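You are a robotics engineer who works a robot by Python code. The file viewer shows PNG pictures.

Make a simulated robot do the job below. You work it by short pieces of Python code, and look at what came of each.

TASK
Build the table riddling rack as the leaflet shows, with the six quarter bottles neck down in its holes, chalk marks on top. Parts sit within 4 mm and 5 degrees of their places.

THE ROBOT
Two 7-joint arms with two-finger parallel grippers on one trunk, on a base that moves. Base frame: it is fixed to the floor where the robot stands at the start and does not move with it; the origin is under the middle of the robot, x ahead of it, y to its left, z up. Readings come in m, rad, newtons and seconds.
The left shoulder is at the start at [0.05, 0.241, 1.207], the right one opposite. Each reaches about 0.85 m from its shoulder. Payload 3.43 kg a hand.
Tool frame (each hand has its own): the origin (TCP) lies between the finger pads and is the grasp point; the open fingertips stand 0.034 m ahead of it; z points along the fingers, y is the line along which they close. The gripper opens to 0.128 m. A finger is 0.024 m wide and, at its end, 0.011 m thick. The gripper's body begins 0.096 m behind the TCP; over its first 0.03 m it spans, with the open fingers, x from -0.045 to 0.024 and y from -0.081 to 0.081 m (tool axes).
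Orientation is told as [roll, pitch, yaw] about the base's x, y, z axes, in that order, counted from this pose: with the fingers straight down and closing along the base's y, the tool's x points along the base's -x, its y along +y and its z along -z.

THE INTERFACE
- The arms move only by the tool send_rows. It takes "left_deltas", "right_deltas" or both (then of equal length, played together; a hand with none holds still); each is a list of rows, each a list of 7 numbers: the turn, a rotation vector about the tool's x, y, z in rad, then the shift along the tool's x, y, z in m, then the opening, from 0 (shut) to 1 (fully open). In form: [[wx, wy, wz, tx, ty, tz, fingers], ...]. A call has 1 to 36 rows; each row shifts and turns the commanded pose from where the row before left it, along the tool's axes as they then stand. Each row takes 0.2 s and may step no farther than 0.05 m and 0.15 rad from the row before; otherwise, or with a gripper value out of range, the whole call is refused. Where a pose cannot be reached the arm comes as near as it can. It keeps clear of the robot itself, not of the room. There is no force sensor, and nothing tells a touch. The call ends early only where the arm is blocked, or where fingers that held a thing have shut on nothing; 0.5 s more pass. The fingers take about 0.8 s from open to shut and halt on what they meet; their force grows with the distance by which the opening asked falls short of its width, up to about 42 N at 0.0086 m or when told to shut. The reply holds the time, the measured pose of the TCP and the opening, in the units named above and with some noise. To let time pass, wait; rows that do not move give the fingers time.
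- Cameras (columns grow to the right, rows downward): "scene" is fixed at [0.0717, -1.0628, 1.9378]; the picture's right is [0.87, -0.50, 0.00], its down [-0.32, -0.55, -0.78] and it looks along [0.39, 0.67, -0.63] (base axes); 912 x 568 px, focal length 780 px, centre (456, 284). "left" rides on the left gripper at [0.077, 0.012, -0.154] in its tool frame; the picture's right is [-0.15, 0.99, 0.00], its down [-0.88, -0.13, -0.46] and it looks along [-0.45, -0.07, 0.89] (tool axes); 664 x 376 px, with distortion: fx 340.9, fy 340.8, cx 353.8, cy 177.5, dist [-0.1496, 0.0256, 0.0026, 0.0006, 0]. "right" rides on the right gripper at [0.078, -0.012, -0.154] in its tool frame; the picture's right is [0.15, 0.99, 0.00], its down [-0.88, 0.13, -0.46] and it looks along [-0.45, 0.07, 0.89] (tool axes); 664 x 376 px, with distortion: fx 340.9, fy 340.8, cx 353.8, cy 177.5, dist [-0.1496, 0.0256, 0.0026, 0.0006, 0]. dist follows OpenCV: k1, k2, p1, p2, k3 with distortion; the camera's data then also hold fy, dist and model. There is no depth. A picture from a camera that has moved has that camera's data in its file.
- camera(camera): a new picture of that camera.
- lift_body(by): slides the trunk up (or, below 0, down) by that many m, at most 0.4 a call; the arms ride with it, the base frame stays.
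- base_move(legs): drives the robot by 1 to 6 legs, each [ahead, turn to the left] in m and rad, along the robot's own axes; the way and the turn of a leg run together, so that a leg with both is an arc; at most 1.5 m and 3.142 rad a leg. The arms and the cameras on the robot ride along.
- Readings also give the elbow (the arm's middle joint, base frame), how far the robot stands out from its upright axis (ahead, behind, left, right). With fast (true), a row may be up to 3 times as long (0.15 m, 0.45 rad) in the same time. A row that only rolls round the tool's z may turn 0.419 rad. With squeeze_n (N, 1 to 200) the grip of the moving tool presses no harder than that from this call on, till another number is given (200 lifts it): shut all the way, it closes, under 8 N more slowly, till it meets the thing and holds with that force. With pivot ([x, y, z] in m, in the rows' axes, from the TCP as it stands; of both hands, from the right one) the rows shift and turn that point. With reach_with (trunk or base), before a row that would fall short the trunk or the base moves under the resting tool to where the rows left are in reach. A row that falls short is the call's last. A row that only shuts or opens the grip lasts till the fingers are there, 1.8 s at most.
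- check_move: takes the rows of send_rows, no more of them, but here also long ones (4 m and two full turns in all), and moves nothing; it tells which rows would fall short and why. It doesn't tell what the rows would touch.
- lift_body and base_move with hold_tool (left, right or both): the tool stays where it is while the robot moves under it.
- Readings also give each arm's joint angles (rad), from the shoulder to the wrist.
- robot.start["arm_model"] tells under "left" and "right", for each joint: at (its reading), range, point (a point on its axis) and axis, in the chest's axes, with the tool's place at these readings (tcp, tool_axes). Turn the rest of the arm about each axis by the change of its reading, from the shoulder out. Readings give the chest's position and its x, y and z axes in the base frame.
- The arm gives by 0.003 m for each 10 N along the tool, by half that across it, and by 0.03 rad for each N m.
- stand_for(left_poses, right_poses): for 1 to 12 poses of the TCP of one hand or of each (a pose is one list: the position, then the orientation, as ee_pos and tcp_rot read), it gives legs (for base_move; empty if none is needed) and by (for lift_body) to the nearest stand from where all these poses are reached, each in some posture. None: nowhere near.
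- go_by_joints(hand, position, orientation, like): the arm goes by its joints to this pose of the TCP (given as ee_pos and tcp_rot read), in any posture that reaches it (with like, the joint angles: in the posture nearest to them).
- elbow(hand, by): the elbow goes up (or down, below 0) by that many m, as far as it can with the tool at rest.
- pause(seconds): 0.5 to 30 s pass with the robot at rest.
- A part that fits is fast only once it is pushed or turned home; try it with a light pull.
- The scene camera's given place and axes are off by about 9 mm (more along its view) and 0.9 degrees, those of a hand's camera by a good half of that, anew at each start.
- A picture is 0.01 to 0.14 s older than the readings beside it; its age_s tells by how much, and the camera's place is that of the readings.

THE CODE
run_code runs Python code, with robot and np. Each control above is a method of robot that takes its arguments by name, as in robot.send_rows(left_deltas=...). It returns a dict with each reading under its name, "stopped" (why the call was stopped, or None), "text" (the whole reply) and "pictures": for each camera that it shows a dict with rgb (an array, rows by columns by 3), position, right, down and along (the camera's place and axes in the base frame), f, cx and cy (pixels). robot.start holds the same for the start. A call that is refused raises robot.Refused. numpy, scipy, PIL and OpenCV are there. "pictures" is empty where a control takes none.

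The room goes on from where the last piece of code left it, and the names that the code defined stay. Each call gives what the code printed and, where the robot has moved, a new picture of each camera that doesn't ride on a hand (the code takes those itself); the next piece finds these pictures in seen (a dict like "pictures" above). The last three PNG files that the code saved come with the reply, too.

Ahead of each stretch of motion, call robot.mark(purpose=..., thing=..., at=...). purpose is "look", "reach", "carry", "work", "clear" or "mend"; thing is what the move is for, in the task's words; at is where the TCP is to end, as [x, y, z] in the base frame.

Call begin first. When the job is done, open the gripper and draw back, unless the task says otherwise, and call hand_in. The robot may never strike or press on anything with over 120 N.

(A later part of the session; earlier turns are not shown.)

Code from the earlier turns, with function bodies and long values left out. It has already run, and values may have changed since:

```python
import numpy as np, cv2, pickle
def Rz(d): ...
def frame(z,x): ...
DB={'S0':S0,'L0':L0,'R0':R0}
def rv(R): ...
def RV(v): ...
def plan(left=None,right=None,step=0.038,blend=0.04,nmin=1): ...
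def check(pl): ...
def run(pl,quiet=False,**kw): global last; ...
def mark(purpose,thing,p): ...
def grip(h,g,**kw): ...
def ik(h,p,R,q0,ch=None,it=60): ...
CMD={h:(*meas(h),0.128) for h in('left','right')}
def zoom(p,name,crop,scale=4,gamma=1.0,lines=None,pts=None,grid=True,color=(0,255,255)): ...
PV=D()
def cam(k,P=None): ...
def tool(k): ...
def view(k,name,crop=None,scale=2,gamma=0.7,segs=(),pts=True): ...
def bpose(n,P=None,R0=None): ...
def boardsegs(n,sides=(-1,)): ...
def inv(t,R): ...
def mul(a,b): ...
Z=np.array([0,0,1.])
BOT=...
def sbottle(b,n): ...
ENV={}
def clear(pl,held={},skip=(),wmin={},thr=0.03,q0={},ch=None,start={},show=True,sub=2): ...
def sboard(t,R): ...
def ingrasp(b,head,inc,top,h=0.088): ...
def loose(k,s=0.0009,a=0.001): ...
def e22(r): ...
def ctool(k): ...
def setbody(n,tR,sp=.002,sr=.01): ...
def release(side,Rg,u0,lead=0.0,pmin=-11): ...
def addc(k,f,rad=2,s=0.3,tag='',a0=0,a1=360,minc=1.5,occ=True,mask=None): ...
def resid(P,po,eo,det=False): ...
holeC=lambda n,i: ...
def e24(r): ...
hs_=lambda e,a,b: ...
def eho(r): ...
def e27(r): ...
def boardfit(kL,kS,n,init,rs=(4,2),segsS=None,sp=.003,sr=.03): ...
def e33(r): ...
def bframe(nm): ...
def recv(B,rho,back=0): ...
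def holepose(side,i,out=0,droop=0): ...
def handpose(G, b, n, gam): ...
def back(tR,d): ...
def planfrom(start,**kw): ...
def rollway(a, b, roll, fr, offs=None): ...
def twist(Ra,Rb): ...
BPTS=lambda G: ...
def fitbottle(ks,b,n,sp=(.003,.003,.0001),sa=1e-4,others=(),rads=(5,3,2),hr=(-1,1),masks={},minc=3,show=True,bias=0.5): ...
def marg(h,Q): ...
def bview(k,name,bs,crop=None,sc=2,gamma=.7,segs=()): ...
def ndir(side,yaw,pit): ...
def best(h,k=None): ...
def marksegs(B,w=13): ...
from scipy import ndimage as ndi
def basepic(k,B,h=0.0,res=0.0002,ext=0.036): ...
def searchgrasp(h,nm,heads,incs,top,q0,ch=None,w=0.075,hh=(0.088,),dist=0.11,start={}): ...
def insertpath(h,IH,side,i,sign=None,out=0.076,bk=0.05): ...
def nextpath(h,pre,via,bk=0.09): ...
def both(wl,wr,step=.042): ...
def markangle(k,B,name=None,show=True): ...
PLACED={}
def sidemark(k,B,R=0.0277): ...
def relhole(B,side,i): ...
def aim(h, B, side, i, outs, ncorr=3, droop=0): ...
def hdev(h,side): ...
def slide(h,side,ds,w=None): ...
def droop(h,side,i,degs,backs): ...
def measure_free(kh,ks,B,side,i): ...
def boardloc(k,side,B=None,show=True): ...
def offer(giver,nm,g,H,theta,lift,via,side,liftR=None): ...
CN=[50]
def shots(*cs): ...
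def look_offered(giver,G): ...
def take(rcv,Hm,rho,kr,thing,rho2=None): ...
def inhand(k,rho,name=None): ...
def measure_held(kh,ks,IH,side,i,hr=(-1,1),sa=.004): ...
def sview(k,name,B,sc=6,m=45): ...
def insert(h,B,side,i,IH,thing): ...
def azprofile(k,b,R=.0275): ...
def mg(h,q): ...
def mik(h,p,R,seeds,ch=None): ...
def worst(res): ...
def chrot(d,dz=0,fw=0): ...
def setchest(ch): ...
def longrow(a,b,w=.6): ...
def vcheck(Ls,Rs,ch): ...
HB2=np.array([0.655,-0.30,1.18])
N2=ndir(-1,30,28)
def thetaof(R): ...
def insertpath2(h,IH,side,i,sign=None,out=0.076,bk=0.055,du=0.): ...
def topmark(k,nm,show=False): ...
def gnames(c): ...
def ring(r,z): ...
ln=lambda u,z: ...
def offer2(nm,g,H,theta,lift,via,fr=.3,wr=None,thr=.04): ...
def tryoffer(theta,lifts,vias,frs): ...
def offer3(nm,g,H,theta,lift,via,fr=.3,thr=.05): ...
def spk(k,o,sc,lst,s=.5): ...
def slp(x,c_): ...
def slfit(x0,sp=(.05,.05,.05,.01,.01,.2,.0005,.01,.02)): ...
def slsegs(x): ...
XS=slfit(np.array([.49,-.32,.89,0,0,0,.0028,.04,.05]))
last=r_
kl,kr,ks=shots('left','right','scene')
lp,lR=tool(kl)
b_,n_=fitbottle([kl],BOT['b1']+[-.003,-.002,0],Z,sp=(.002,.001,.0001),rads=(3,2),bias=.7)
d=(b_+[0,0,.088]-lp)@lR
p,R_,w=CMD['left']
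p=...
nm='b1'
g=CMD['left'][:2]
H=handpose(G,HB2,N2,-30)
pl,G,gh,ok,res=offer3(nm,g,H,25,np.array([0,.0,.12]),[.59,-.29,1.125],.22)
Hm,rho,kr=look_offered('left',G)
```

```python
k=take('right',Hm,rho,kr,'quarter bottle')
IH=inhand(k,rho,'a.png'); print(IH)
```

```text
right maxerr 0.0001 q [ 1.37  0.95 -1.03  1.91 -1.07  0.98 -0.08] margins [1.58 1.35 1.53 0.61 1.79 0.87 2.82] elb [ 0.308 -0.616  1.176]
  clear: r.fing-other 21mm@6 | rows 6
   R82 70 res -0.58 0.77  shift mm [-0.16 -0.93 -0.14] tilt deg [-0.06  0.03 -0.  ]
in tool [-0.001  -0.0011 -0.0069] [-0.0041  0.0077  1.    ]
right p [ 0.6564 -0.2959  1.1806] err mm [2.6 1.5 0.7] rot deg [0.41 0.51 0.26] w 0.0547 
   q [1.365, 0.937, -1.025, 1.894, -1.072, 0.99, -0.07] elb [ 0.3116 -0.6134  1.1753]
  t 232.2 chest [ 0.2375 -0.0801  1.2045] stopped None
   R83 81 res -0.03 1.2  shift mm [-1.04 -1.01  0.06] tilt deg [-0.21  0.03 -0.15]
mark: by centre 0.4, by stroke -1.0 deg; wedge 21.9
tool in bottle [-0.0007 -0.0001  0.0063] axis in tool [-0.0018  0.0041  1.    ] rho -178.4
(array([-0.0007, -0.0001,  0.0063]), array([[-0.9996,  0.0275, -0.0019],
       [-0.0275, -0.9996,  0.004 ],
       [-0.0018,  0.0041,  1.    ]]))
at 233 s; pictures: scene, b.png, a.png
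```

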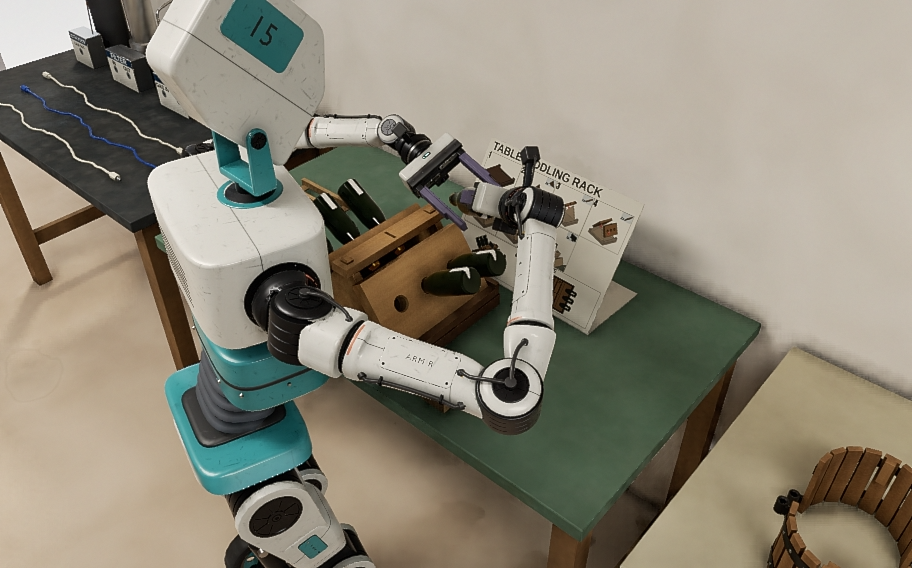

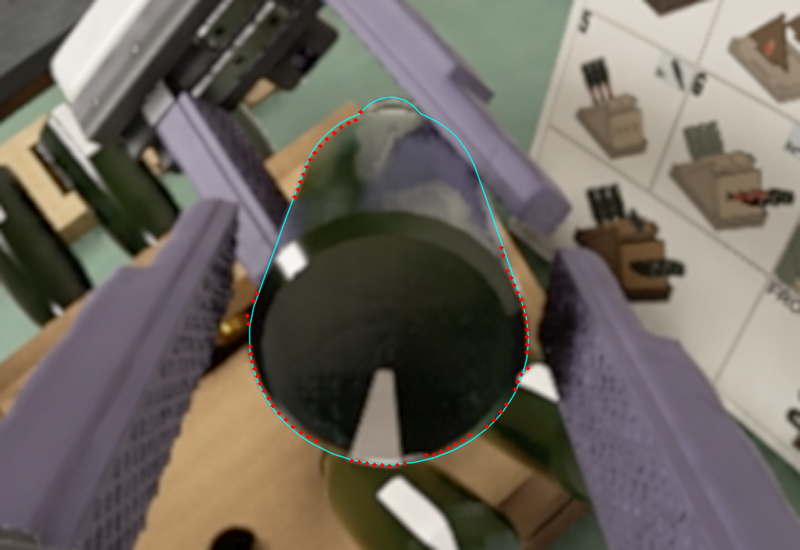

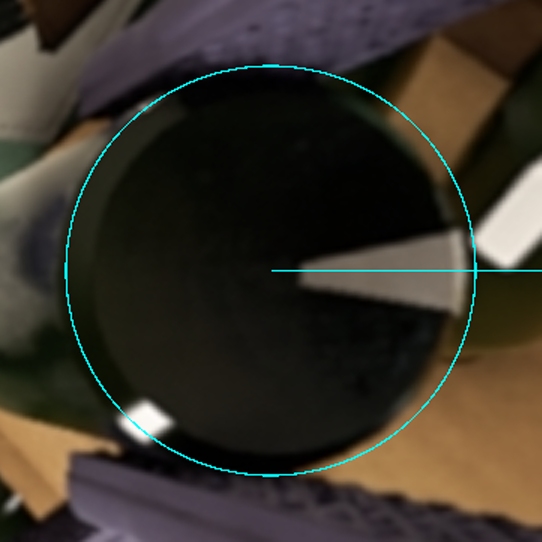

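```python
IH=(np.array([0,0,IH[0][2]]),IH[1])
print(bpose('RG'),{k:PV[k] for k in('kw','kl')})
SLIT=np.array([.6535,-.044,.9945])
camrel=mul(inv(*tool('L81')),(cam('L81')['position'],np.c_[cam('L81')['right'],cam('L81')['down'],cam('L81')['along']]))
mask=np.ones((376,664),np.uint8)
for poly in([(420,228),(447,270),(365,495),(205,495),(345,292)],[(662,192),(697,192),(747,236),(890,415),(745,450),(662,265)],[(0,600),(0,515),(1000,405),(1062,405),(1062,602)]):
    cv2.fillPoly(mask,[(np.array(poly)/1.6).astype(np.int32)],0)
mask[[0,-1]]=0; mask[:,[0,-1]]=0; DT=ndi.distance_transform_edt(mask)
tg=np.array([SLIT,SLIT+[0,.045,.06],SLIT+[0,-.045,.06]]+[P[0]+P[1][:,0]*.027+P[1][:,2]*.02 for P in(PLACED[n] for n in('b6','b4','b5'))])
rng_=np.random.default_rng(0); cand=[]; R0_=CMD['left'][1]
for _ in range(200000):
    p=rng_.uniform([.55,.02,1.13],[.85,.25,1.25]); w_=rng_.normal(size=3)*.55; R_=R0_@RV(w_)
    cp,cR=mul((p,R_),camrel); X=(tg-cp)@cR
    if (X[:,2]<.05).any(): continue
    xy=X[:,:2]/X[:,2:]; r2=(xy**2).sum(1)[:,None]; uv=xy*(1-.1496*r2+.0256*r2*r2)*340.9+[353.8,177.5]
    if (r2>2).any() or (uv<0).any() or (uv>[663,375]).any(): continue
    m=DT[uv[:,1].astype(int),uv[:,0].astype(int)]
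    if m[0]<25 or m[1:3].min()<5 or m[3:].min()<14: continue
    v_=cp-SLIT; dist=np.linalg.norm(v_); az_=np.degrees(np.arctan2(abs(v_[0]),abs(v_[1]))); el=np.degrees(np.arcsin(v_[2]/dist))
    cand.append((dist+np.linalg.norm(w_)*.06-min(az_,50)*.003+el*.001,p,R_,dist,az_,el,np.degrees(np.linalg.norm(w_)),uv[0]))
cand.sort(key=lambda x:x[0]); print(len(cand)); qn=np.array(last['left_joint angles']); good=[]
for c_ in cand[:40]:
    q,e=ik('left',c_[1],c_[2],qn)
    if e<.002 and mg('left',q).min()>.25: good.append(c_); print(len(good)-1,c_[1],c_[2][:,2],'d %.2f az %.0f el %.0f rot %.0f'%c_[3:7],c_[7].round(),q.round(2))
```

```text
(array([ 0.653 , -0.0442,  0.9749]), array([[ 0.9999,  0.0108, -0.0018],
       [-0.0108,  0.9999, -0.0042],
       [ 0.0017,  0.0042,  1.    ]])) {'kw': np.float64(0.0034542377552985123), 'kl': np.float64(0.015448803895699161)}
2309
at 233 s; pictures: none, as the robot has not moved
```

```python
good=[]
for c_ in cand:
    q,e=ik('left',c_[1],c_[2],qn)
    if e<.002 and mg('left',q).min()>.25:
        good.append(c_); print(len(good)-1,c_[1],c_[2][:,2],'d %.2f az %.0f el %.0f rot %.0f'%c_[3:7],c_[7].round(),q.round(2))
        if len(good)>14: break
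for inc in(25,35,45):
    i_=np.radians(inc); Rs=frame(np.array([0,np.sin(i_),-np.cos(i_)]),-Z)
    for nm_,p in(('pick',np.array([.5012,-.312,.868])),('place',SLIT+[0,0,.044])):
        q,e=ik('right',p,Rs,np.array([1.5,1.08,-1.59,1.83,-.69,1.16,1.79]))
        qq,res=clear({'right':[(p,Rs,.03)]},skip=['other','slate'],q0={'right':q},start={'right':(p+[0,0,.001],Rs,.03)},show=False,sub=1,thr=.08)
        print(inc,nm_,'%.3f'%e,q.round(2),{k[1]+'-'+k[2]:round(v[0]*1e3) for k,v in res.items()})
```

```text
0 [0.6228 0.0394 1.1891] [ 0.125  -0.5188 -0.8457] d 0.36 az 37 el 56 rot 72 [377.  90.] [ 1.67  1.43 -0.91  2.26  2.13 -1.56  1.46]
1 [0.6793 0.0282 1.2047] [ 0.1824 -0.4088 -0.8942] d 0.36 az 33 el 68 rot 66 [388.  30.] [ 1.83  1.22 -1.08  2.07  1.97 -1.69  1.81]
2 [0.6284 0.0344 1.1496] [-0.264 -0.493 -0.829] d 0.34 az 16 el 56 rot 73 [379. 163.] [ 1.39  1.29 -0.86  2.03  2.25 -1.68  1.05]
3 [0.6535 0.0889 1.2045] [ 0.1979 -0.7362 -0.6472] d 0.39 az 24 el 50 rot 59 [418.  46.] [ 1.44  1.84 -0.88  2.19  2.37 -1.23  1.14]
4 [0.6826 0.026  1.178 ] [-0.0277 -0.3969 -0.9174] d 0.35 az 18 el 68 rot 66 [360.  68.] [ 1.7   1.16 -1.07  1.94  2.05 -1.74  1.58]
5 [0.587  0.1723 1.1307] [-0.0699 -0.4726 -0.8785] d 0.40 az 25 el 44 rot 53 [213. 104.] [ 1.4   1.95 -0.94  2.19  2.34 -1.64  1.34]
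6 [0.619  0.0632 1.2305] [ 0.1796 -0.5252 -0.8318] d 0.41 az 37 el 57 rot 70 [379.  69.] [ 1.78  1.44 -0.86  2.2   2.19 -1.66  1.56]
7 [0.5841 0.117  1.1883] [-0.0364 -0.5343 -0.8445] d 0.41 az 29 el 59 rot 48 [275.  89.] [ 1.65  1.71 -0.92  2.19  2.4  -1.69  2.3 ]
8 [0.5801 0.078  1.1538] [-0.1075 -0.38   -0.9187] d 0.38 az 29 el 49 rot 89 [347. 190.] [ 1.48  1.47 -0.79  2.26  2.27 -1.74  0.97]
9 [0.5857 0.1641 1.1378] [-0.0443 -0.3619 -0.9312] d 0.40 az 28 el 44 rot 67 [212. 138.] [ 1.49  1.82 -0.9   2.24  2.26 -1.75  1.24]
10 [0.599  0.1797 1.1334] [-0.1597 -0.4563 -0.8754] d 0.40 az 19 el 47 rot 50 [197.  70.] [ 1.39  1.84 -0.95  2.08  2.33 -1.75  1.61]
11 [0.5719 0.0951 1.176 ] [-0.0776 -0.6104 -0.7883] d 0.40 az 28 el 44 rot 78 [378. 164.] [ 1.36  1.83 -0.76  2.26  2.49 -1.5   0.75]
12 [0.6191 0.0585 1.245 ] [ 0.09   -0.6774 -0.7301] d 0.42 az 31 el 56 rot 64 [429.  88.] [ 1.62  1.54 -0.77  2.14  2.33 -1.53  1.37]
13 [0.5581 0.1111 1.2371] [ 0.1205 -0.598  -0.7924] d 0.46 az 39 el 58 rot 45 [316. 110.] [ 1.79  1.74 -0.78  2.24  2.47 -1.68  2.47]
14 [0.7186 0.1485 1.1341] [-0.2041 -0.7091 -0.6749] d 0.39 az 6 el 44 rot 34 [332.  54.] [ 1.18  1.52 -0.88  1.61  2.39 -1.68  1.24]
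25 pick 0.000 [ 1.49  0.96 -1.92  2.13 -1.5   0.93  2.29] {'fing-table': 32, 'fing-base': 70, 'fing-cleat-1': 72, 'fing-post-1-1': 73, 'fing-sholder': 7, 'body-p2': 60}
25 place 0.000 [ 1.85 -0.02 -1.74  1.44 -1.04  1.06  2.58] {'fing-ridge': 8, 'upper-chest': 9, 'fing-BR': 54, 'fing-BL': 47}
35 pick 0.000 [ 1.4   1.04 -1.87  2.05 -1.28  0.87  2.01] {'fing-table': 33, 'fing-base': 68, 'fing-cleat-1': 68, 'fing-post-1-1': 69, 'fing-sholder': 8, 'body-p2': 73}
35 place 0.000 [ 1.77  0.09 -1.72  1.51 -1.01  0.93  2.5 ] {'fing-ridge': 9, 'upper-chest': 22, 'fing-BR': 59, 'fing-BL': 48}
45 pick 0.000 [ 1.29  1.08 -1.8   1.96 -1.04  0.86  1.72] {'fing-table': 35, 'fing-base': 66, 'fing-cleat-1': 65, 'fing-post-1-1': 66, 'fing-sholder': 10}
45 place 0.000 [ 1.68  0.18 -1.7   1.56 -0.94  0.82  2.38] {'fing-ridge': 11, 'upper-chest': 33, 'fing-BR': 65, 'fing-BL': 47, 'cam-p3': 70, 'cam-p2': 59}
at 233 s; pictures: none, as the robot has not moved
```

```python
rest=(good[6][1],good[6][2],.085)
a=(*back(CMD['left'],0.10),0.085); tw=twist(a[1],rest[1]); print(tw)
wl=([a]+rollway(a,rest,tw,[1]),[.06])
pl=both(wl,insertpath2('right',IH,-1,-1,sign=1,du=-.01))
qq,res=clear(pl,held={'right':BPTS(IH)},wmin={'right':.0544},thr=.06); tx=check(pl); print(tx)
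```

```text
51.51861072412562
twist 141
left maxerr 0.0002 q [ 1.63  1.42 -0.7   2.2   2.18 -1.69  1.58] margins [1.33 1.14 1.45 0.32 0.49 0.32 1.14] elb [0.518 0.401 1.223]
right maxerr 0.0002 q [ 1.4   1.02 -1.46  1.8  -0.75  1.2   1.86] margins [1.53 1.36 1.11 0.61 1.8  0.7  1.14] elb [ 0.289 -0.622  1.177]
  clear: r.held-other 14mm@1; r.held-BR 15mm@22; r.held-p2 22mm@19.5; l.fing-other 30mm@0.5; r.fing-other 30mm@0.5; r.fing-p2 39mm@22; r.held-gable-1 51mm@22 | rows 22
every row is in reach
at 233 s; pictures: scene
```

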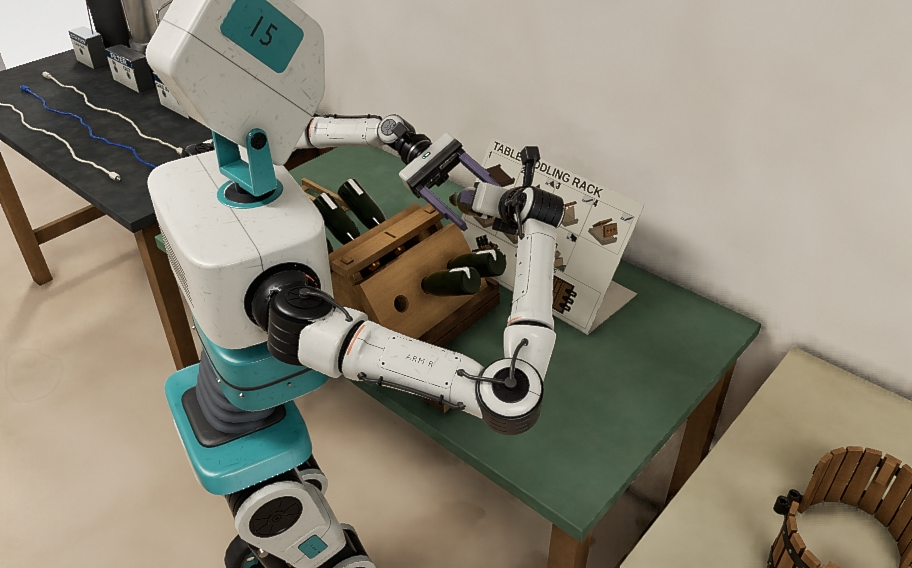

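```python
pl=both(wl,insertpath2('right',IH,-1,-1,sign=1,du=-.028))
qq,res=clear(pl,held={'right':BPTS(IH)},wmin={'right':.0544},thr=.06); tx=check(pl); print(tx); assert 'every row' in tx
mark('carry','quarter bottle',mul(holepose(-1,-1),IH)[0]); run(pl)
kh,kl,ks=shots('right','left','scene')
B=measure_held(kh,[ks],IH,-1,-1)
bview(kh,'a.png',[(B[0],B[1][:,2])],sc=1.6,segs=boardsegs('BR')); bview(kl,'b.png',[],sc=1.6)
```

```text
twist 141
left maxerr 0.0002 q [ 1.63  1.42 -0.7   2.2   2.18 -1.69  1.58] margins [1.33 1.14 1.45 0.32 0.49 0.32 1.14] elb [0.518 0.401 1.223]
right maxerr 0.0002 q [ 1.39  1.02 -1.45  1.8  -0.76  1.2   1.86] margins [1.54 1.36 1.12 0.61 1.8  0.71 1.14] elb [ 0.289 -0.622  1.175]
  clear: r.held-other 14mm@1; r.held-BR 15mm@22; r.held-p2 26mm@22; l.fing-other 30mm@0.5; r.fing-other 30mm@0.5; r.fing-p2 39mm@22; r.held-gable-1 51mm@22 | rows 22
every row is in reach
left p [0.6175 0.0627 1.2324] err mm [-1.5 -0.5  1.9] rot deg [-0.4   0.06  0.26] w 0.0849 
   q [1.621, 1.429, -0.675, 2.208, 2.187, -1.684, 1.588] elb [0.5143 0.4021 1.2244]
right p [ 0.5727 -0.3196  1.0346] err mm [ 1.1  1.  -0.6] rot deg [0.2  0.29 0.08] w 0.0547 
   q [1.389, 1.018, -1.447, 1.794, -0.756, 1.201, 1.862] elb [ 0.2924 -0.6242  1.1739]
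  t 237.9 chest [ 0.2387 -0.0799  1.2047] stopped None
  cam corr [-0.6 -0.7  0.2  0.3 -0.4  0.3]
   R84 80 res -0.6 0.66   S84 28 res -0.34 0.76  shift mm [-0.28  0.02  0.25] tilt deg [0.35 0.05 0.07]
mark: by centre 1.0, by stroke -1.3 deg; wedge 22.1
  side mark edges hand [-9.8  7.3] scene [array([-13. ,   4.8])]
  in hole frame (x up-slope, y, z in): base mm [  2.3   1.1 -74.9] cap mm [4.7 0.2] rot deg [0.26 0.69 0.2 ]
at 238 s; pictures: scene, a.png, b.png
```

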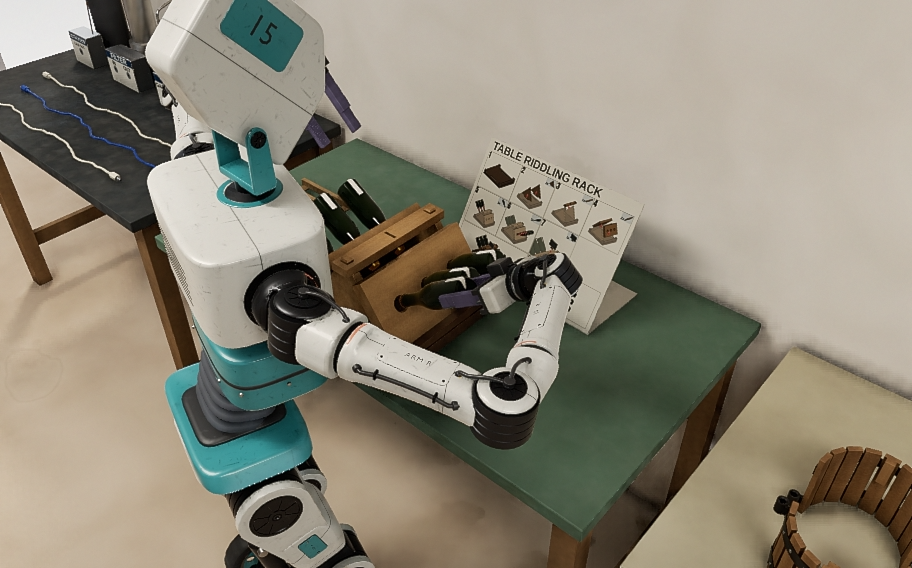

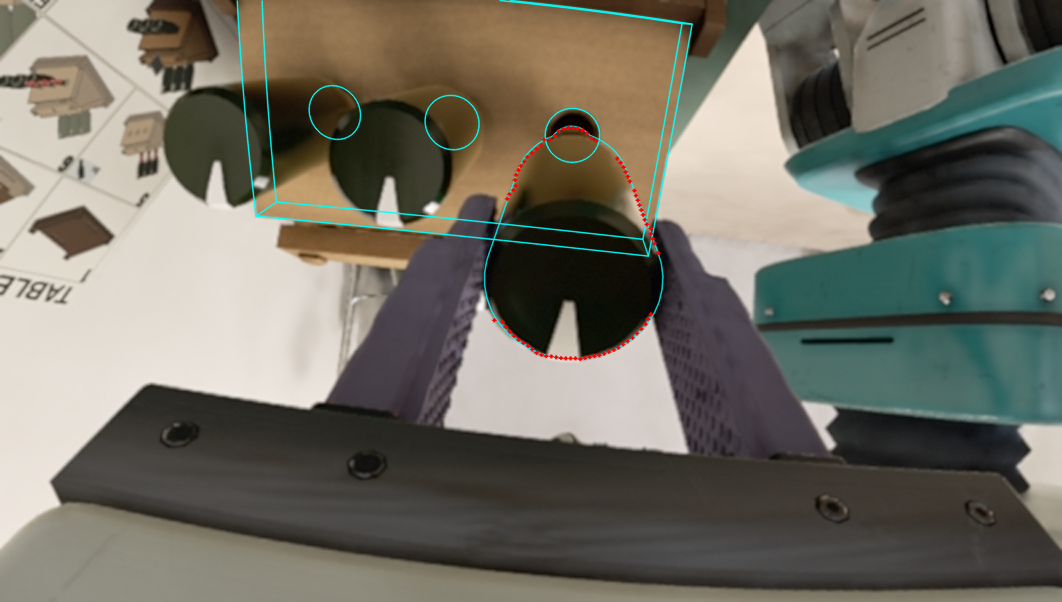

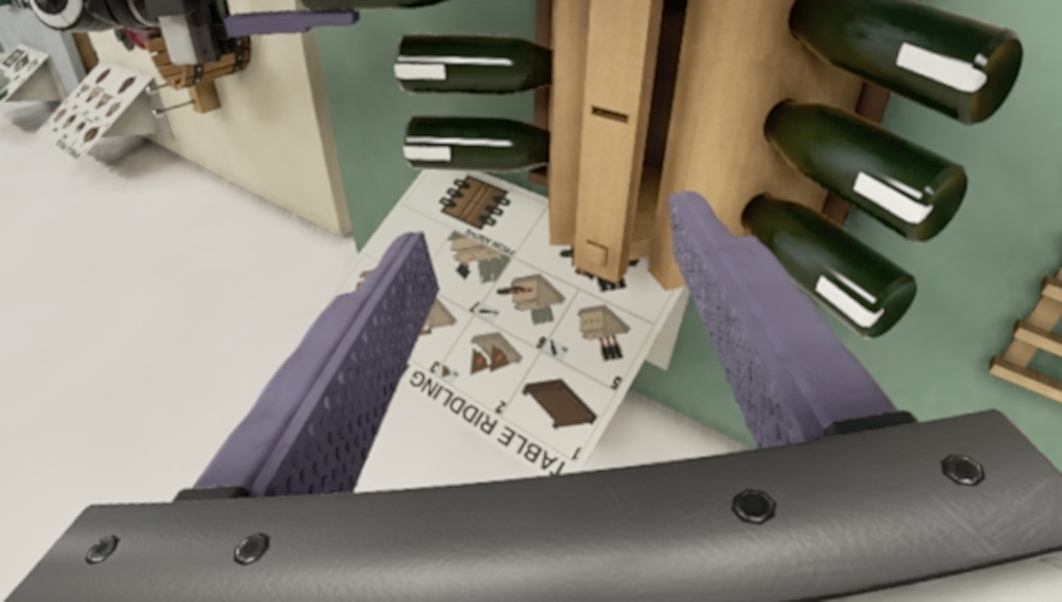

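```python
B=insert('right',B,-1,-1,IH,'quarter bottle')
kh='R%d'%CN[0]; ks='S%d'%CN[0]
bview(kh,'a.png',[(B[0],B[1][:,2])],sc=1.6,segs=boardsegs('BR')); sview(ks,'c.png',B)
for n_b in('b6','b4','b5','b3','b2'): topmark('L84',n_b,True)
```

```text
dev in hole frame mm [1.2 1.5 1.6] deg [0.21 0.28 0.18]
  dev in hole frame mm [0.9 2.  0.9] deg [0.18 0.48 0.07]
  dev in hole frame mm [2.3 1.3 0.7] deg [0.29 0.41 0.1 ]
R85 t.end-1 edge n 9 mean 0.11 sd 0.72
  cam corr [-0.3 -1.6  0.6 -0.1 -0.2  0.3]
   R85 58 res -0.54 0.8   S85 17 res 0.06 0.9  shift mm [-0.16 -0.01  0.26] tilt deg [ 0.19 -0.01 -0.01]
mark: by centre 0.8, by stroke -1.2 deg; wedge 22.1
  side mark edges hand [-9.8  7.3] scene [array([-12.8,  11.2])]
  in hole frame (x up-slope, y, z in): base mm [-6.7  0.1  0.9] cap mm [ 3.5 -0. ] rot deg [ 0.04  2.92 -0.08]
   L84 49 res -1.14 0.46  shift mm [ 0.19  1.54 -0.49] tilt deg [-0.06 -0.07  0.11]
L84 b6 edges [-14.8  13. ] centre -0.9
   L84 75 res -0.71 0.46  shift mm [ 0.14  1.76 -0.1 ] tilt deg [-0.03 -0.08  0.12]
L84 b4 edges [-12.5  14.3] centre 0.9
   L84 71 res -0.75 0.27  shift mm [ 0.08  2.14 -0.12] tilt deg [ 0.03  0.03 -0.05]
L84 b5 edges [-10.8  15.2] centre 2.2
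   L84 55 res -0.68 0.64  shift mm [-1.08 -1.15  0.36] tilt deg [ 0.02 -0.01 -0.01]
L84 b3 edges [-16.   11.8] centre -2.1
   L84 59 res -0.97 0.36  shift mm [-0.07 -0.01 -0.49] tilt deg [-0.   -0.01 -0.01]
L84 b2 edges [-14.8  12.8] centre -1.0
at 243 s; pictures: scene, a.png, c.png
```

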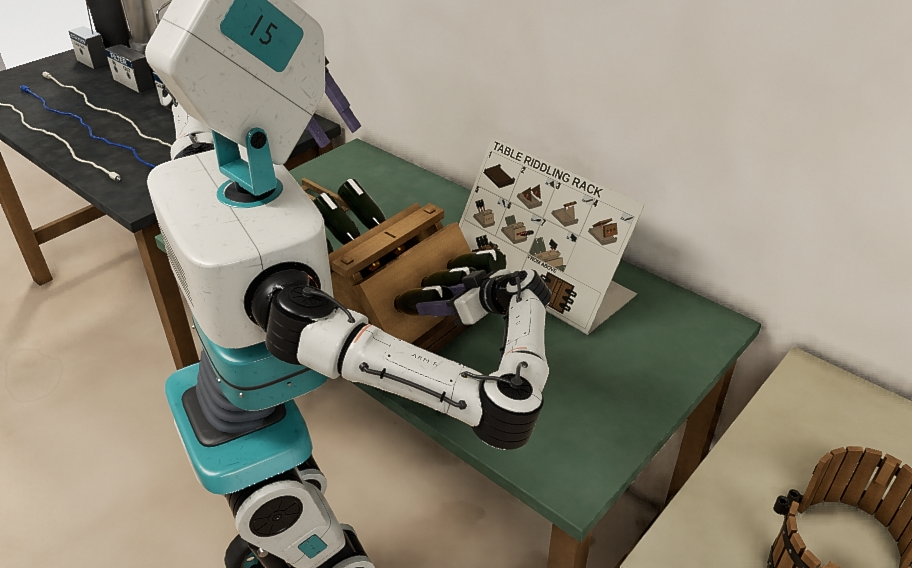

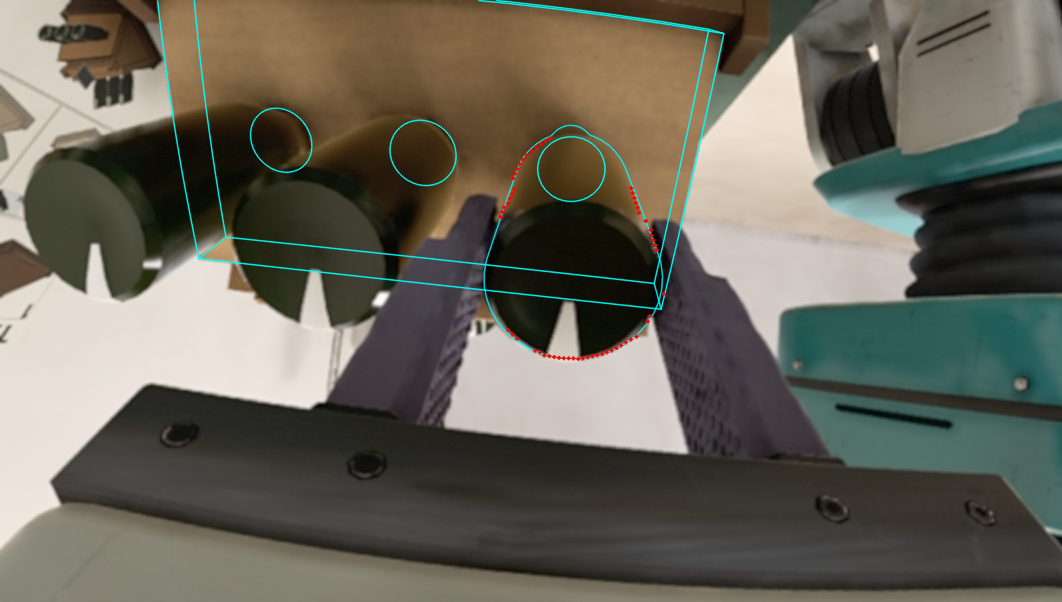

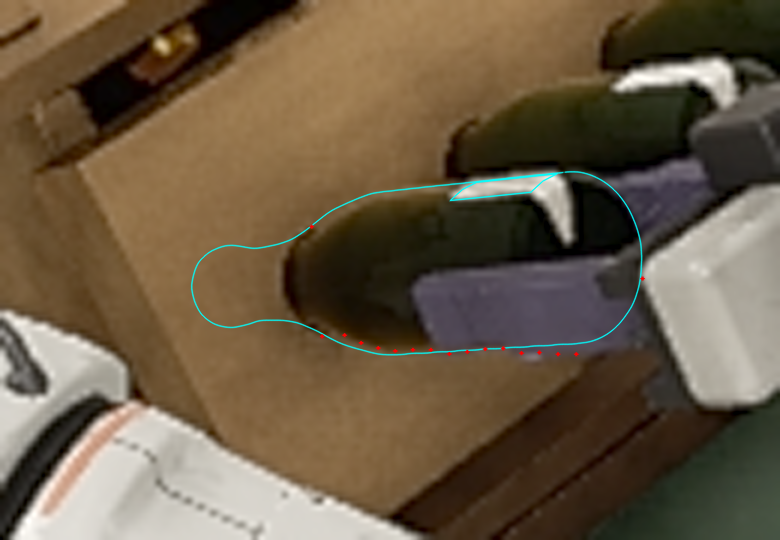

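```python
mark('clear','quarter bottle',back(CMD['right'],.06)[0]); grip('right',0.064,quiet=True); print(last['right_grip_width'])
kh,ks=shots('right','scene'); Bf=measure_free(kh,[ks],B,-1,-1)
PLACED['b1']=(Bf[0],frame(Bf[1][:,2],Z)); ENV['p1']=sbottle(Bf[0],Bf[1][:,2])
i_=np.radians(40); Rs=Rz(-1.0)@frame(np.array([0,np.sin(i_),-np.cos(i_)]),-Z)
gs=(np.array([.5012,-.319,.868]),Rs); pres=(gs[0]+[0,-.035,.065],Rs,.04)
a=(*back(CMD['right'],0.06),0.064)
pl=plan(right=[a,(np.array([.525,-.35,1.0]),a[1]@RV(rv(a[1].T@Rs)*.6),.045),pres],blend=[.02,.05],step=.034)
qq,res=clear(pl,thr=.06); tx=check(pl); print(tx); assert 'every row' in tx
assert all(v[0]>.015 or v[1]<3 for k,v in res.items())
mark('reach','slate',gs[0]); run(pl)
kh,kl,ks=shots('right','left','scene')
bview(kh,'a.png',[],sc=1.6,segs=slsegs(XS)); bview(kl,'b.png',[],sc=1.6)
```

```text
0.0647
  cam corr [-0.5  1.3  0.7 -0.8  0.2  0.2]
   R86 78 res -0.74 1.12   S86 16 res 0.19 1.01  shift mm [-0.26  0.47 -0.65] tilt deg [ 0.43 -0.12 -0.18]
mark: by centre -0.1, by stroke -1.2 deg; wedge 21.9
  side mark edges (np.float64(-11.0), np.float64(6.75))
  in hole frame (x up-slope, y, z in): base mm [-6.9 -0.2  1.6] cap mm [4.7 0.4] rot deg [-0.2   3.34 -1.  ]
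right maxerr 0.0002 q [ 1.3   1.21 -1.57  2.03 -1.09  1.1   1.87] margins [1.61 1.34 1.   0.48 1.77 0.83 1.13] elb [ 0.232 -0.632  1.171]
  clear: r.fing-p1 4mm@0.5; r.fing-p2 10mm@0.5; r.fing-slate 25mm@8 | rows 8
every row is in reach
right p [ 0.5012 -0.3488  0.933 ] err mm [0.  5.2 0. ] rot deg [ 0.29  0.3  -0.07] w 0.0404 
   q [1.332, 1.199, -1.6, 2.033, -1.084, 1.089, 1.881] elb [ 0.2337 -0.6321  1.1698]
  t 245.4 chest [ 0.2386 -0.0793  1.2042] stopped None
at 245 s; pictures: scene, a.png, b.png
```

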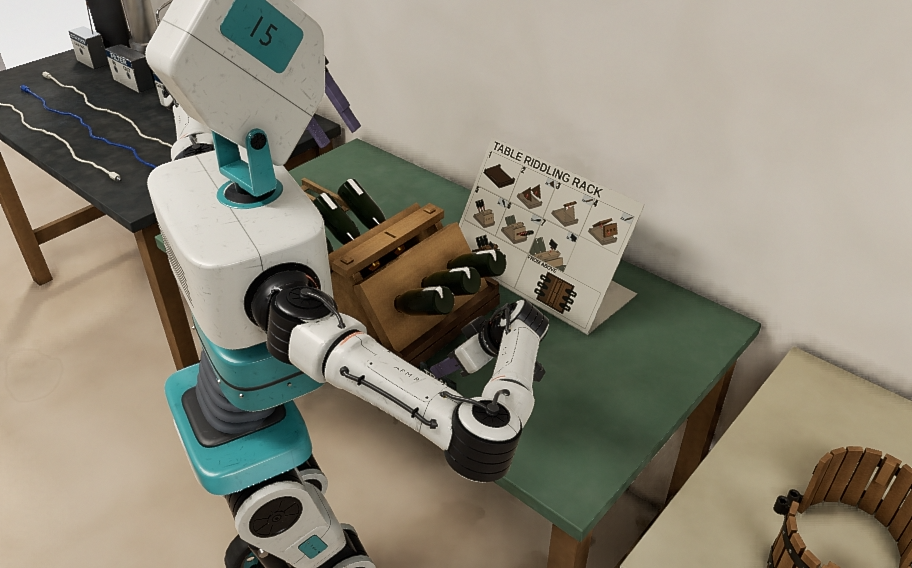

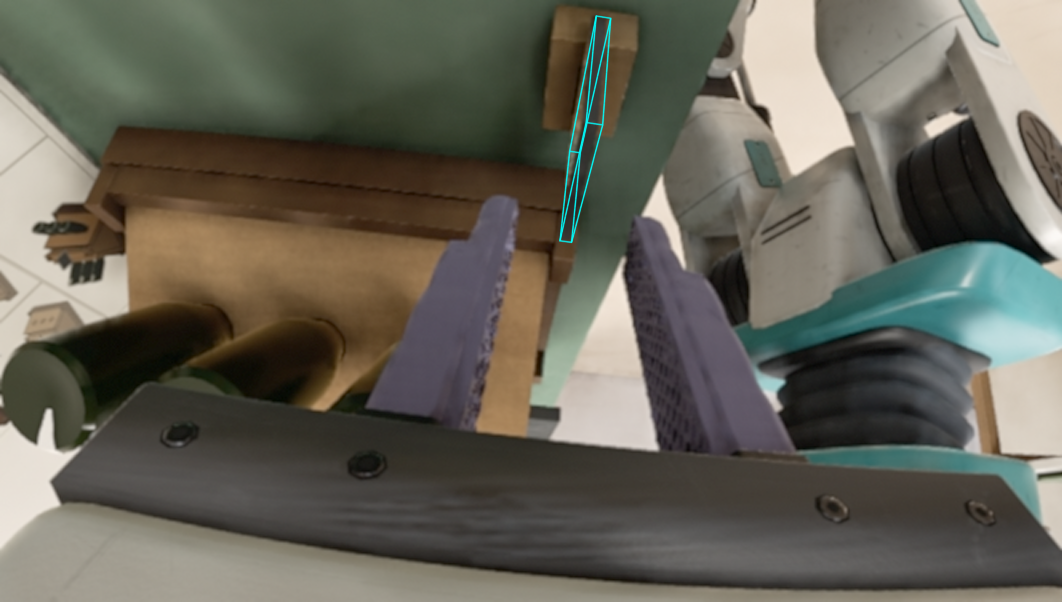

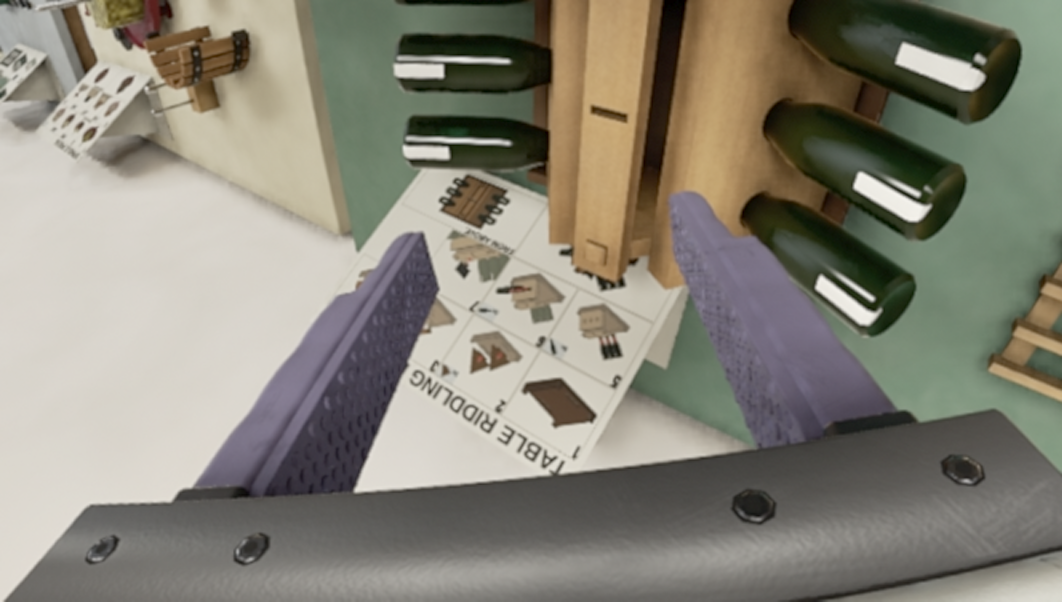

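```python
print((best('right')[0]-CMD['right'][0])*1e3,(tool(kh)[0]-CMD['right'][0])*1e3)
zoom(DB[kh],'a.png',(325,0,415,160),6,.55)
view(kh,'b.png',(325,0,415,160),6,.55,slsegs(XS),pts=False)
```

```text
[0.5427 4.7174 0.5174] [1.0598 4.248  1.0348]
at 245 s; pictures: a.png, b.png
```

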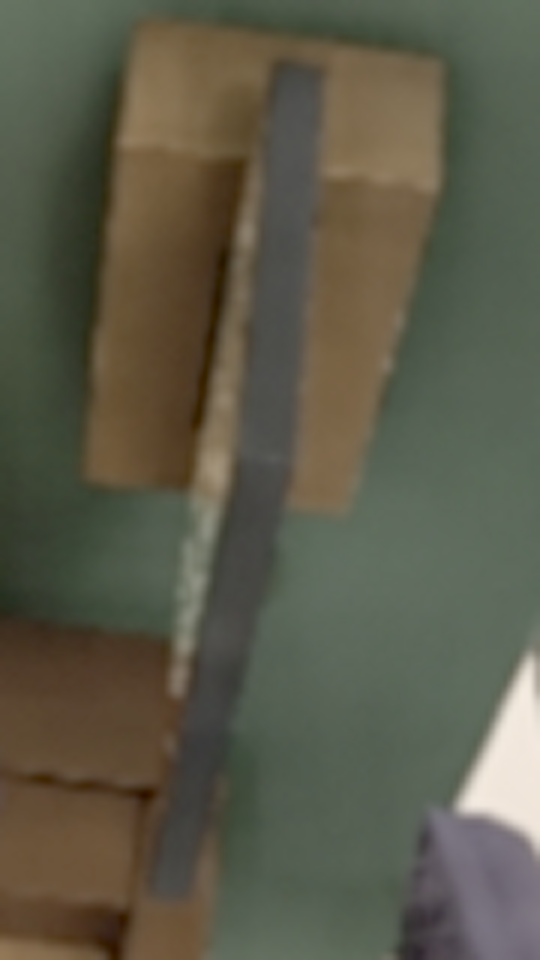

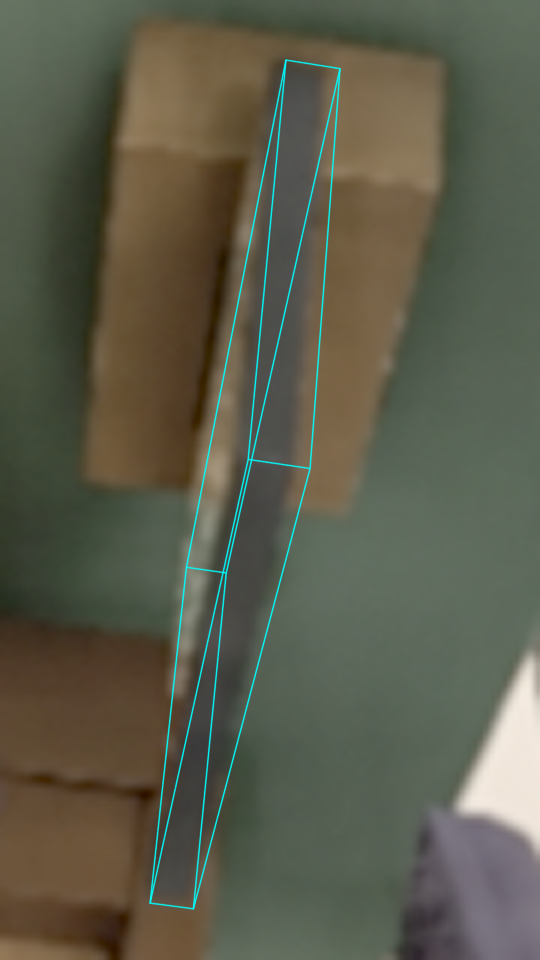

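```python
spk(kh,(325,0),6,[((1,-1,-1),(273,58)),((-1,-1,-1),(323,65)),((1,-1,0),(238,453)),((-1,-1,0),(295,460)),((1,1,0),(150,893)),((-1,1,0),(191,898))],.4)
XS=slfit(np.array([.5,-.312,.879,0,0,0,.0027,.045,.055]),sp=(.05,.05,.05,.005,.01,.2,.0005,.001,.002))
offs=(tool(kh)[0]+best('right')[0])/2-CMD['right'][0]; dR=tool(kh)[1]@CMD['right'][1].T; print(offs,np.degrees(rv(dR)))
Rs=RV(XS[3:6]*[0,.5,.8])@frame(np.array([0,np.sin(i_),-np.cos(i_)]),-Z)
gs=(XS[:3]+RV(XS[3:6])@[0,-.007,-.010],Rs)
pl=plan(right=[(gs[0]-offs,dR.T@Rs,.024)],step=.02)
qq,res=clear(pl,thr=.06); tx=check(pl); print(tx); assert 'every row' in tx
run(pl)
kh,ks=shots('right','scene')
zoom(DB[kh],'a.png',(300,0,420,260),4,.55)
view(kh,'b.png',(300,0,420,260),4,.55,slsegs(XS),pts=False)
print((gs[0]-tool(kh)[0])@Rs*1e3)
```

```text
slate [ 0.5019 -0.3126  0.8774 -0.0072 -0.0063 -0.01    0.0027  0.0448  0.0537] rms 0.74
[0.0008 0.0045 0.0008] [ 0.32    0.2805 -0.1731]
right maxerr 0.0001 q [ 1.21  1.1  -1.68  2.   -1.21  0.93  1.86] margins [1.64 1.36 0.89 0.48 1.65 0.92 1.14] elb [ 0.258 -0.625  1.147]
  clear: r.fing-slate 8mm@7; r.fing-sholder 8mm@7; r.fing-table 33mm@7 | rows 7
every row is in reach
right p [ 0.502  -0.3204  0.8671] err mm [0.9 3.8 0.4] rot deg [ 0.6   0.24 -0.25] w 0.0234 
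   q [1.201, 1.096, -1.665, 1.995, -1.206, 0.927, 1.869] elb [ 0.2586 -0.6259  1.1435]
  t 247.4 chest [ 0.2385 -0.0794  1.2042] stopped None
[-0.5658  0.6877  0.1567]
at 247 s; pictures: scene, a.png, b.png
```

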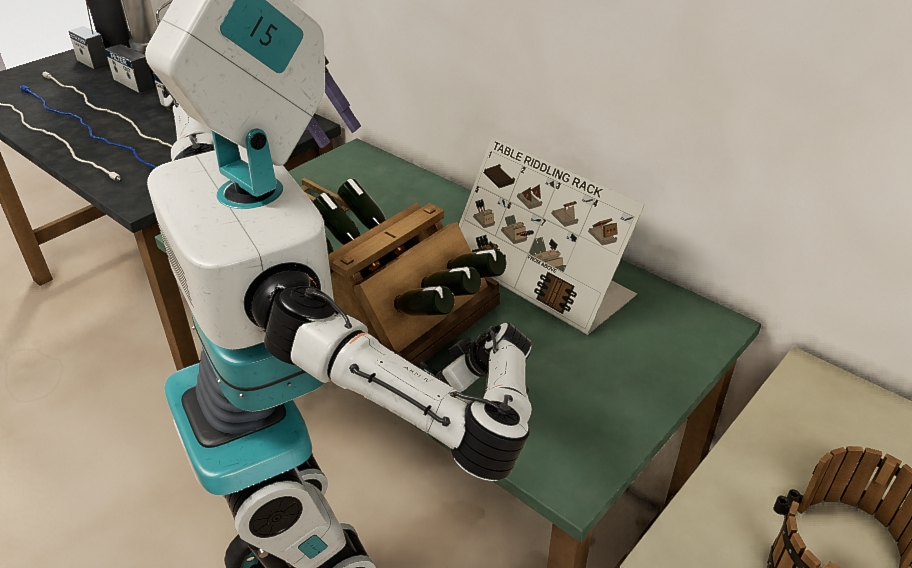

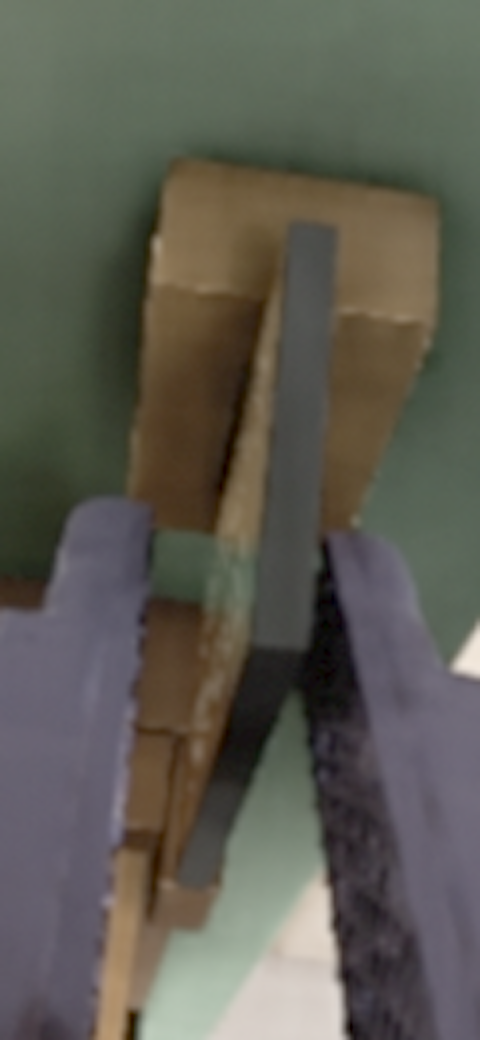

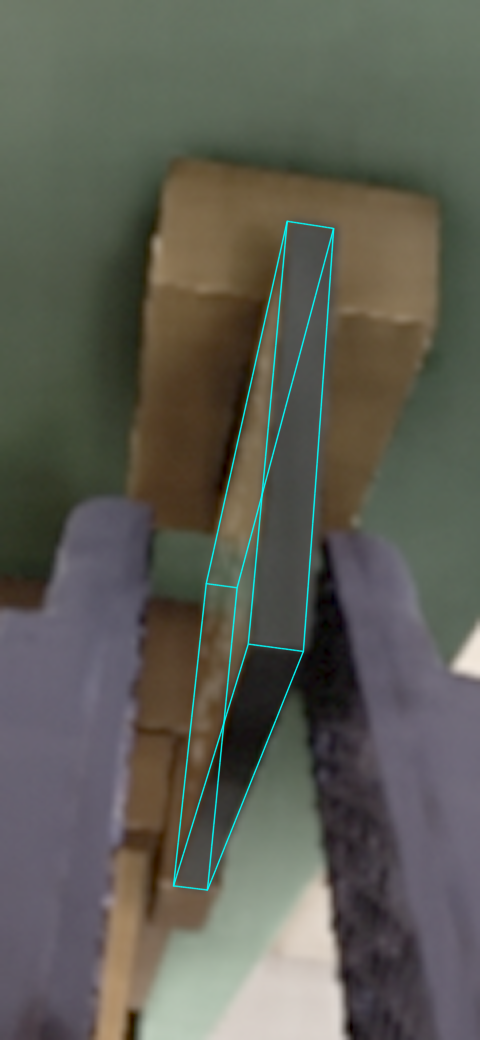

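```python
p,R_,w=CMD['right']; p=p+R_[:,1]*.0009
run({'right':[(p,R_,.018),(p,R_,0.)]}); print(last['right_grip_width']); assert .001<last['right_grip_width']<.008
k0,=shots('right')
mark('carry','slate',SLIT+[0,-.007,.044])
run({'right':[(p+[0,0,d],R_,0.) for d in(.003,.009,.018,.029,.038,.042)]})
kh,ks=shots('right','scene')
zoom(DB[k0],'a.png',(300,0,420,260),4,.55); zoom(DB[kh],'b.png',(300,0,420,260),4,.55)
```

```text
right p [ 0.5012 -0.3202  0.8677] err mm [1.  3.9 1. ] rot deg [ 0.6   0.2  -0.29] w 0.0053 
   q [1.203, 1.101, -1.663, 1.998, -1.206, 0.929, 1.869] elb [ 0.258  -0.6231  1.1464]
  t 248.4 chest [ 0.2385 -0.0794  1.2042] stopped None
0.0053
right p [ 0.501  -0.3207  0.9107] err mm [0.9 3.4 2. ] rot deg [0.6  0.07 0.12] w 0.0053 
   q [1.274, 1.136, -1.616, 2.065, -1.171, 1.004, 1.934] elb [ 0.2496 -0.629   1.1593]
  t 250.0 chest [ 0.2385 -0.0794  1.2042] stopped None
at 250 s; pictures: scene, a.png, b.png
```

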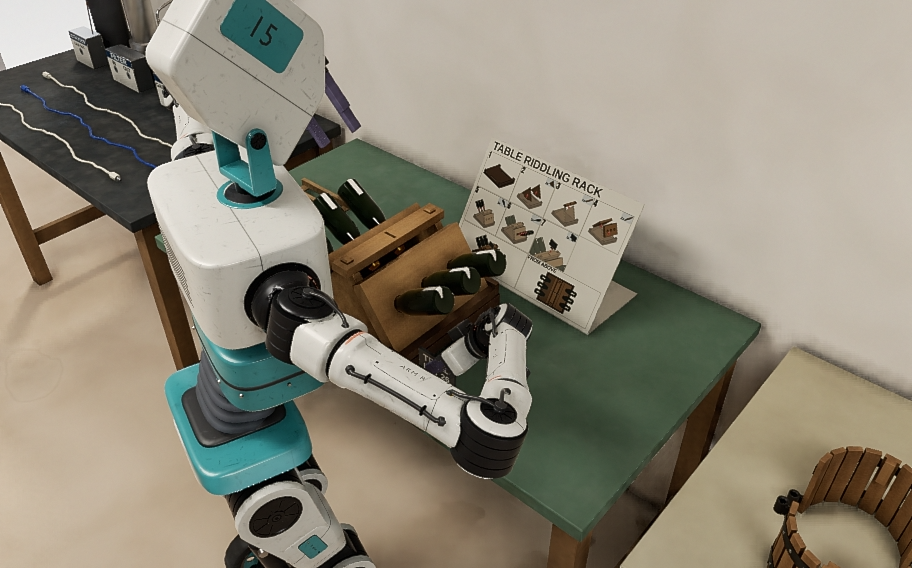

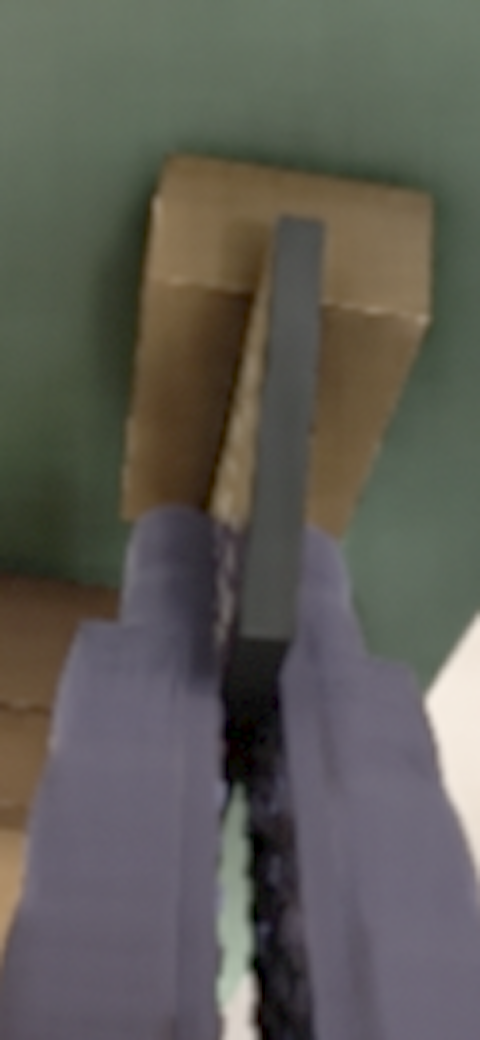

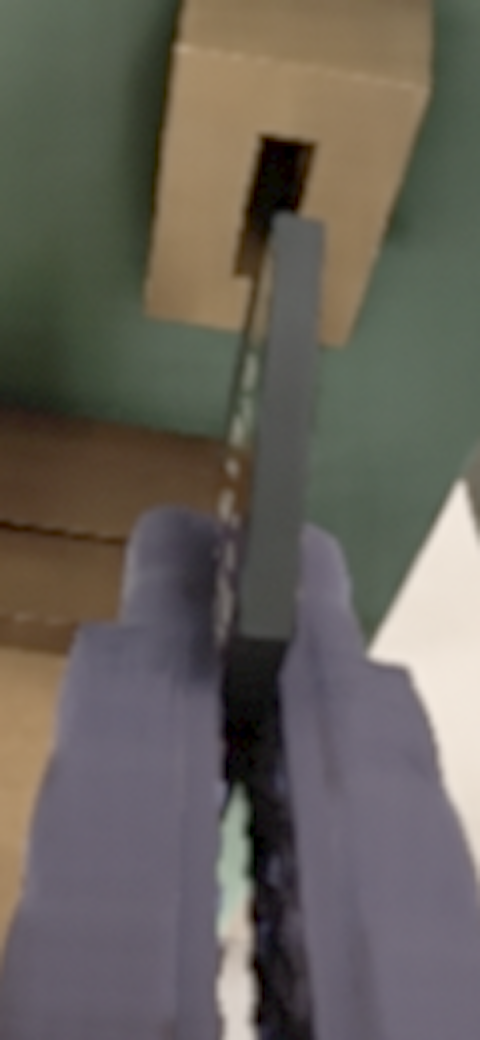

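```python
SLP=(XS[:3]+[-.0003,0,0],RV(XS[3:6]*[0.3,.5,.8]))
GS=mul(inv(*SLP),tool(k0)); print(GS)
spts=np.array([[0,y,z] for y in np.linspace(-.045,.045,7) for z in(0,-.027,-.054)]+[[0,y,-.077] for y in(-.015,0,.015)])
SPTS=(spts-GS[0])@GS[1]
RGp=bpose('RG'); Rsl=Rz(np.degrees(-.0108)); SL0=np.array([.6530,-.0443,.9945])
def sltarget(up): return SL0+[0,0,.054+up],Rsl
rel=mul(inv(*tool(kh)),CMD['right'][:2])
tg_=mul(mul(sltarget(.030),GS),rel); p,R_,w=CMD['right']; print(tg_[0],np.degrees(rv(tg_[1]@R_.T)))
pl=plan(right=[(np.array([.50,-.33,1.11]),R_,0.),(tg_[0]+[-.01,-.02,.075],tg_[1],0.),(*tg_,0.)],blend=[.09,.05],step=.042)
qq,res=clear(pl,held={'right':SPTS},wmin={'right':.0053},skip=['slate'],thr=.07); tx=check(pl); print(tx)
```

```text
(array([ 0.0012, -0.0079, -0.0096]), array([[-0.0016, -1.    ,  0.0029],
       [-0.7618,  0.0031,  0.6478],
       [-0.6478, -0.0011, -0.7618]]))
[ 0.6532 -0.056   1.0674] [ 0.1004  0.2936 -0.6187]
right maxerr 0.0002 q [ 1.67  0.18 -1.55  1.57 -1.11  1.01  2.54] margins [1.2  0.58 0.95 0.38 1.69 0.7  0.44] elb [ 0.485 -0.458  1.234]
  clear: r.held-ridge 5mm@16; r.held-sholder 20mm@0.5; r.upper-chest 33mm@16; r.fing-ridge 39mm@16; r.held-BR 39mm@16; r.fing-p1 43mm@3.5; r.held-BL 45mm@16; r.held-table 45mm@0.5; r.held-p1 46mm@4.5; r.fing-sholder 54mm@0.5; r.held-post-1-1 58mm@0.5; r.held-cleat-1 60mm@0.5; r.held-base 67mm@0.5 | rows 16
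every row is in reach
at 250 s; pictures: scene
```

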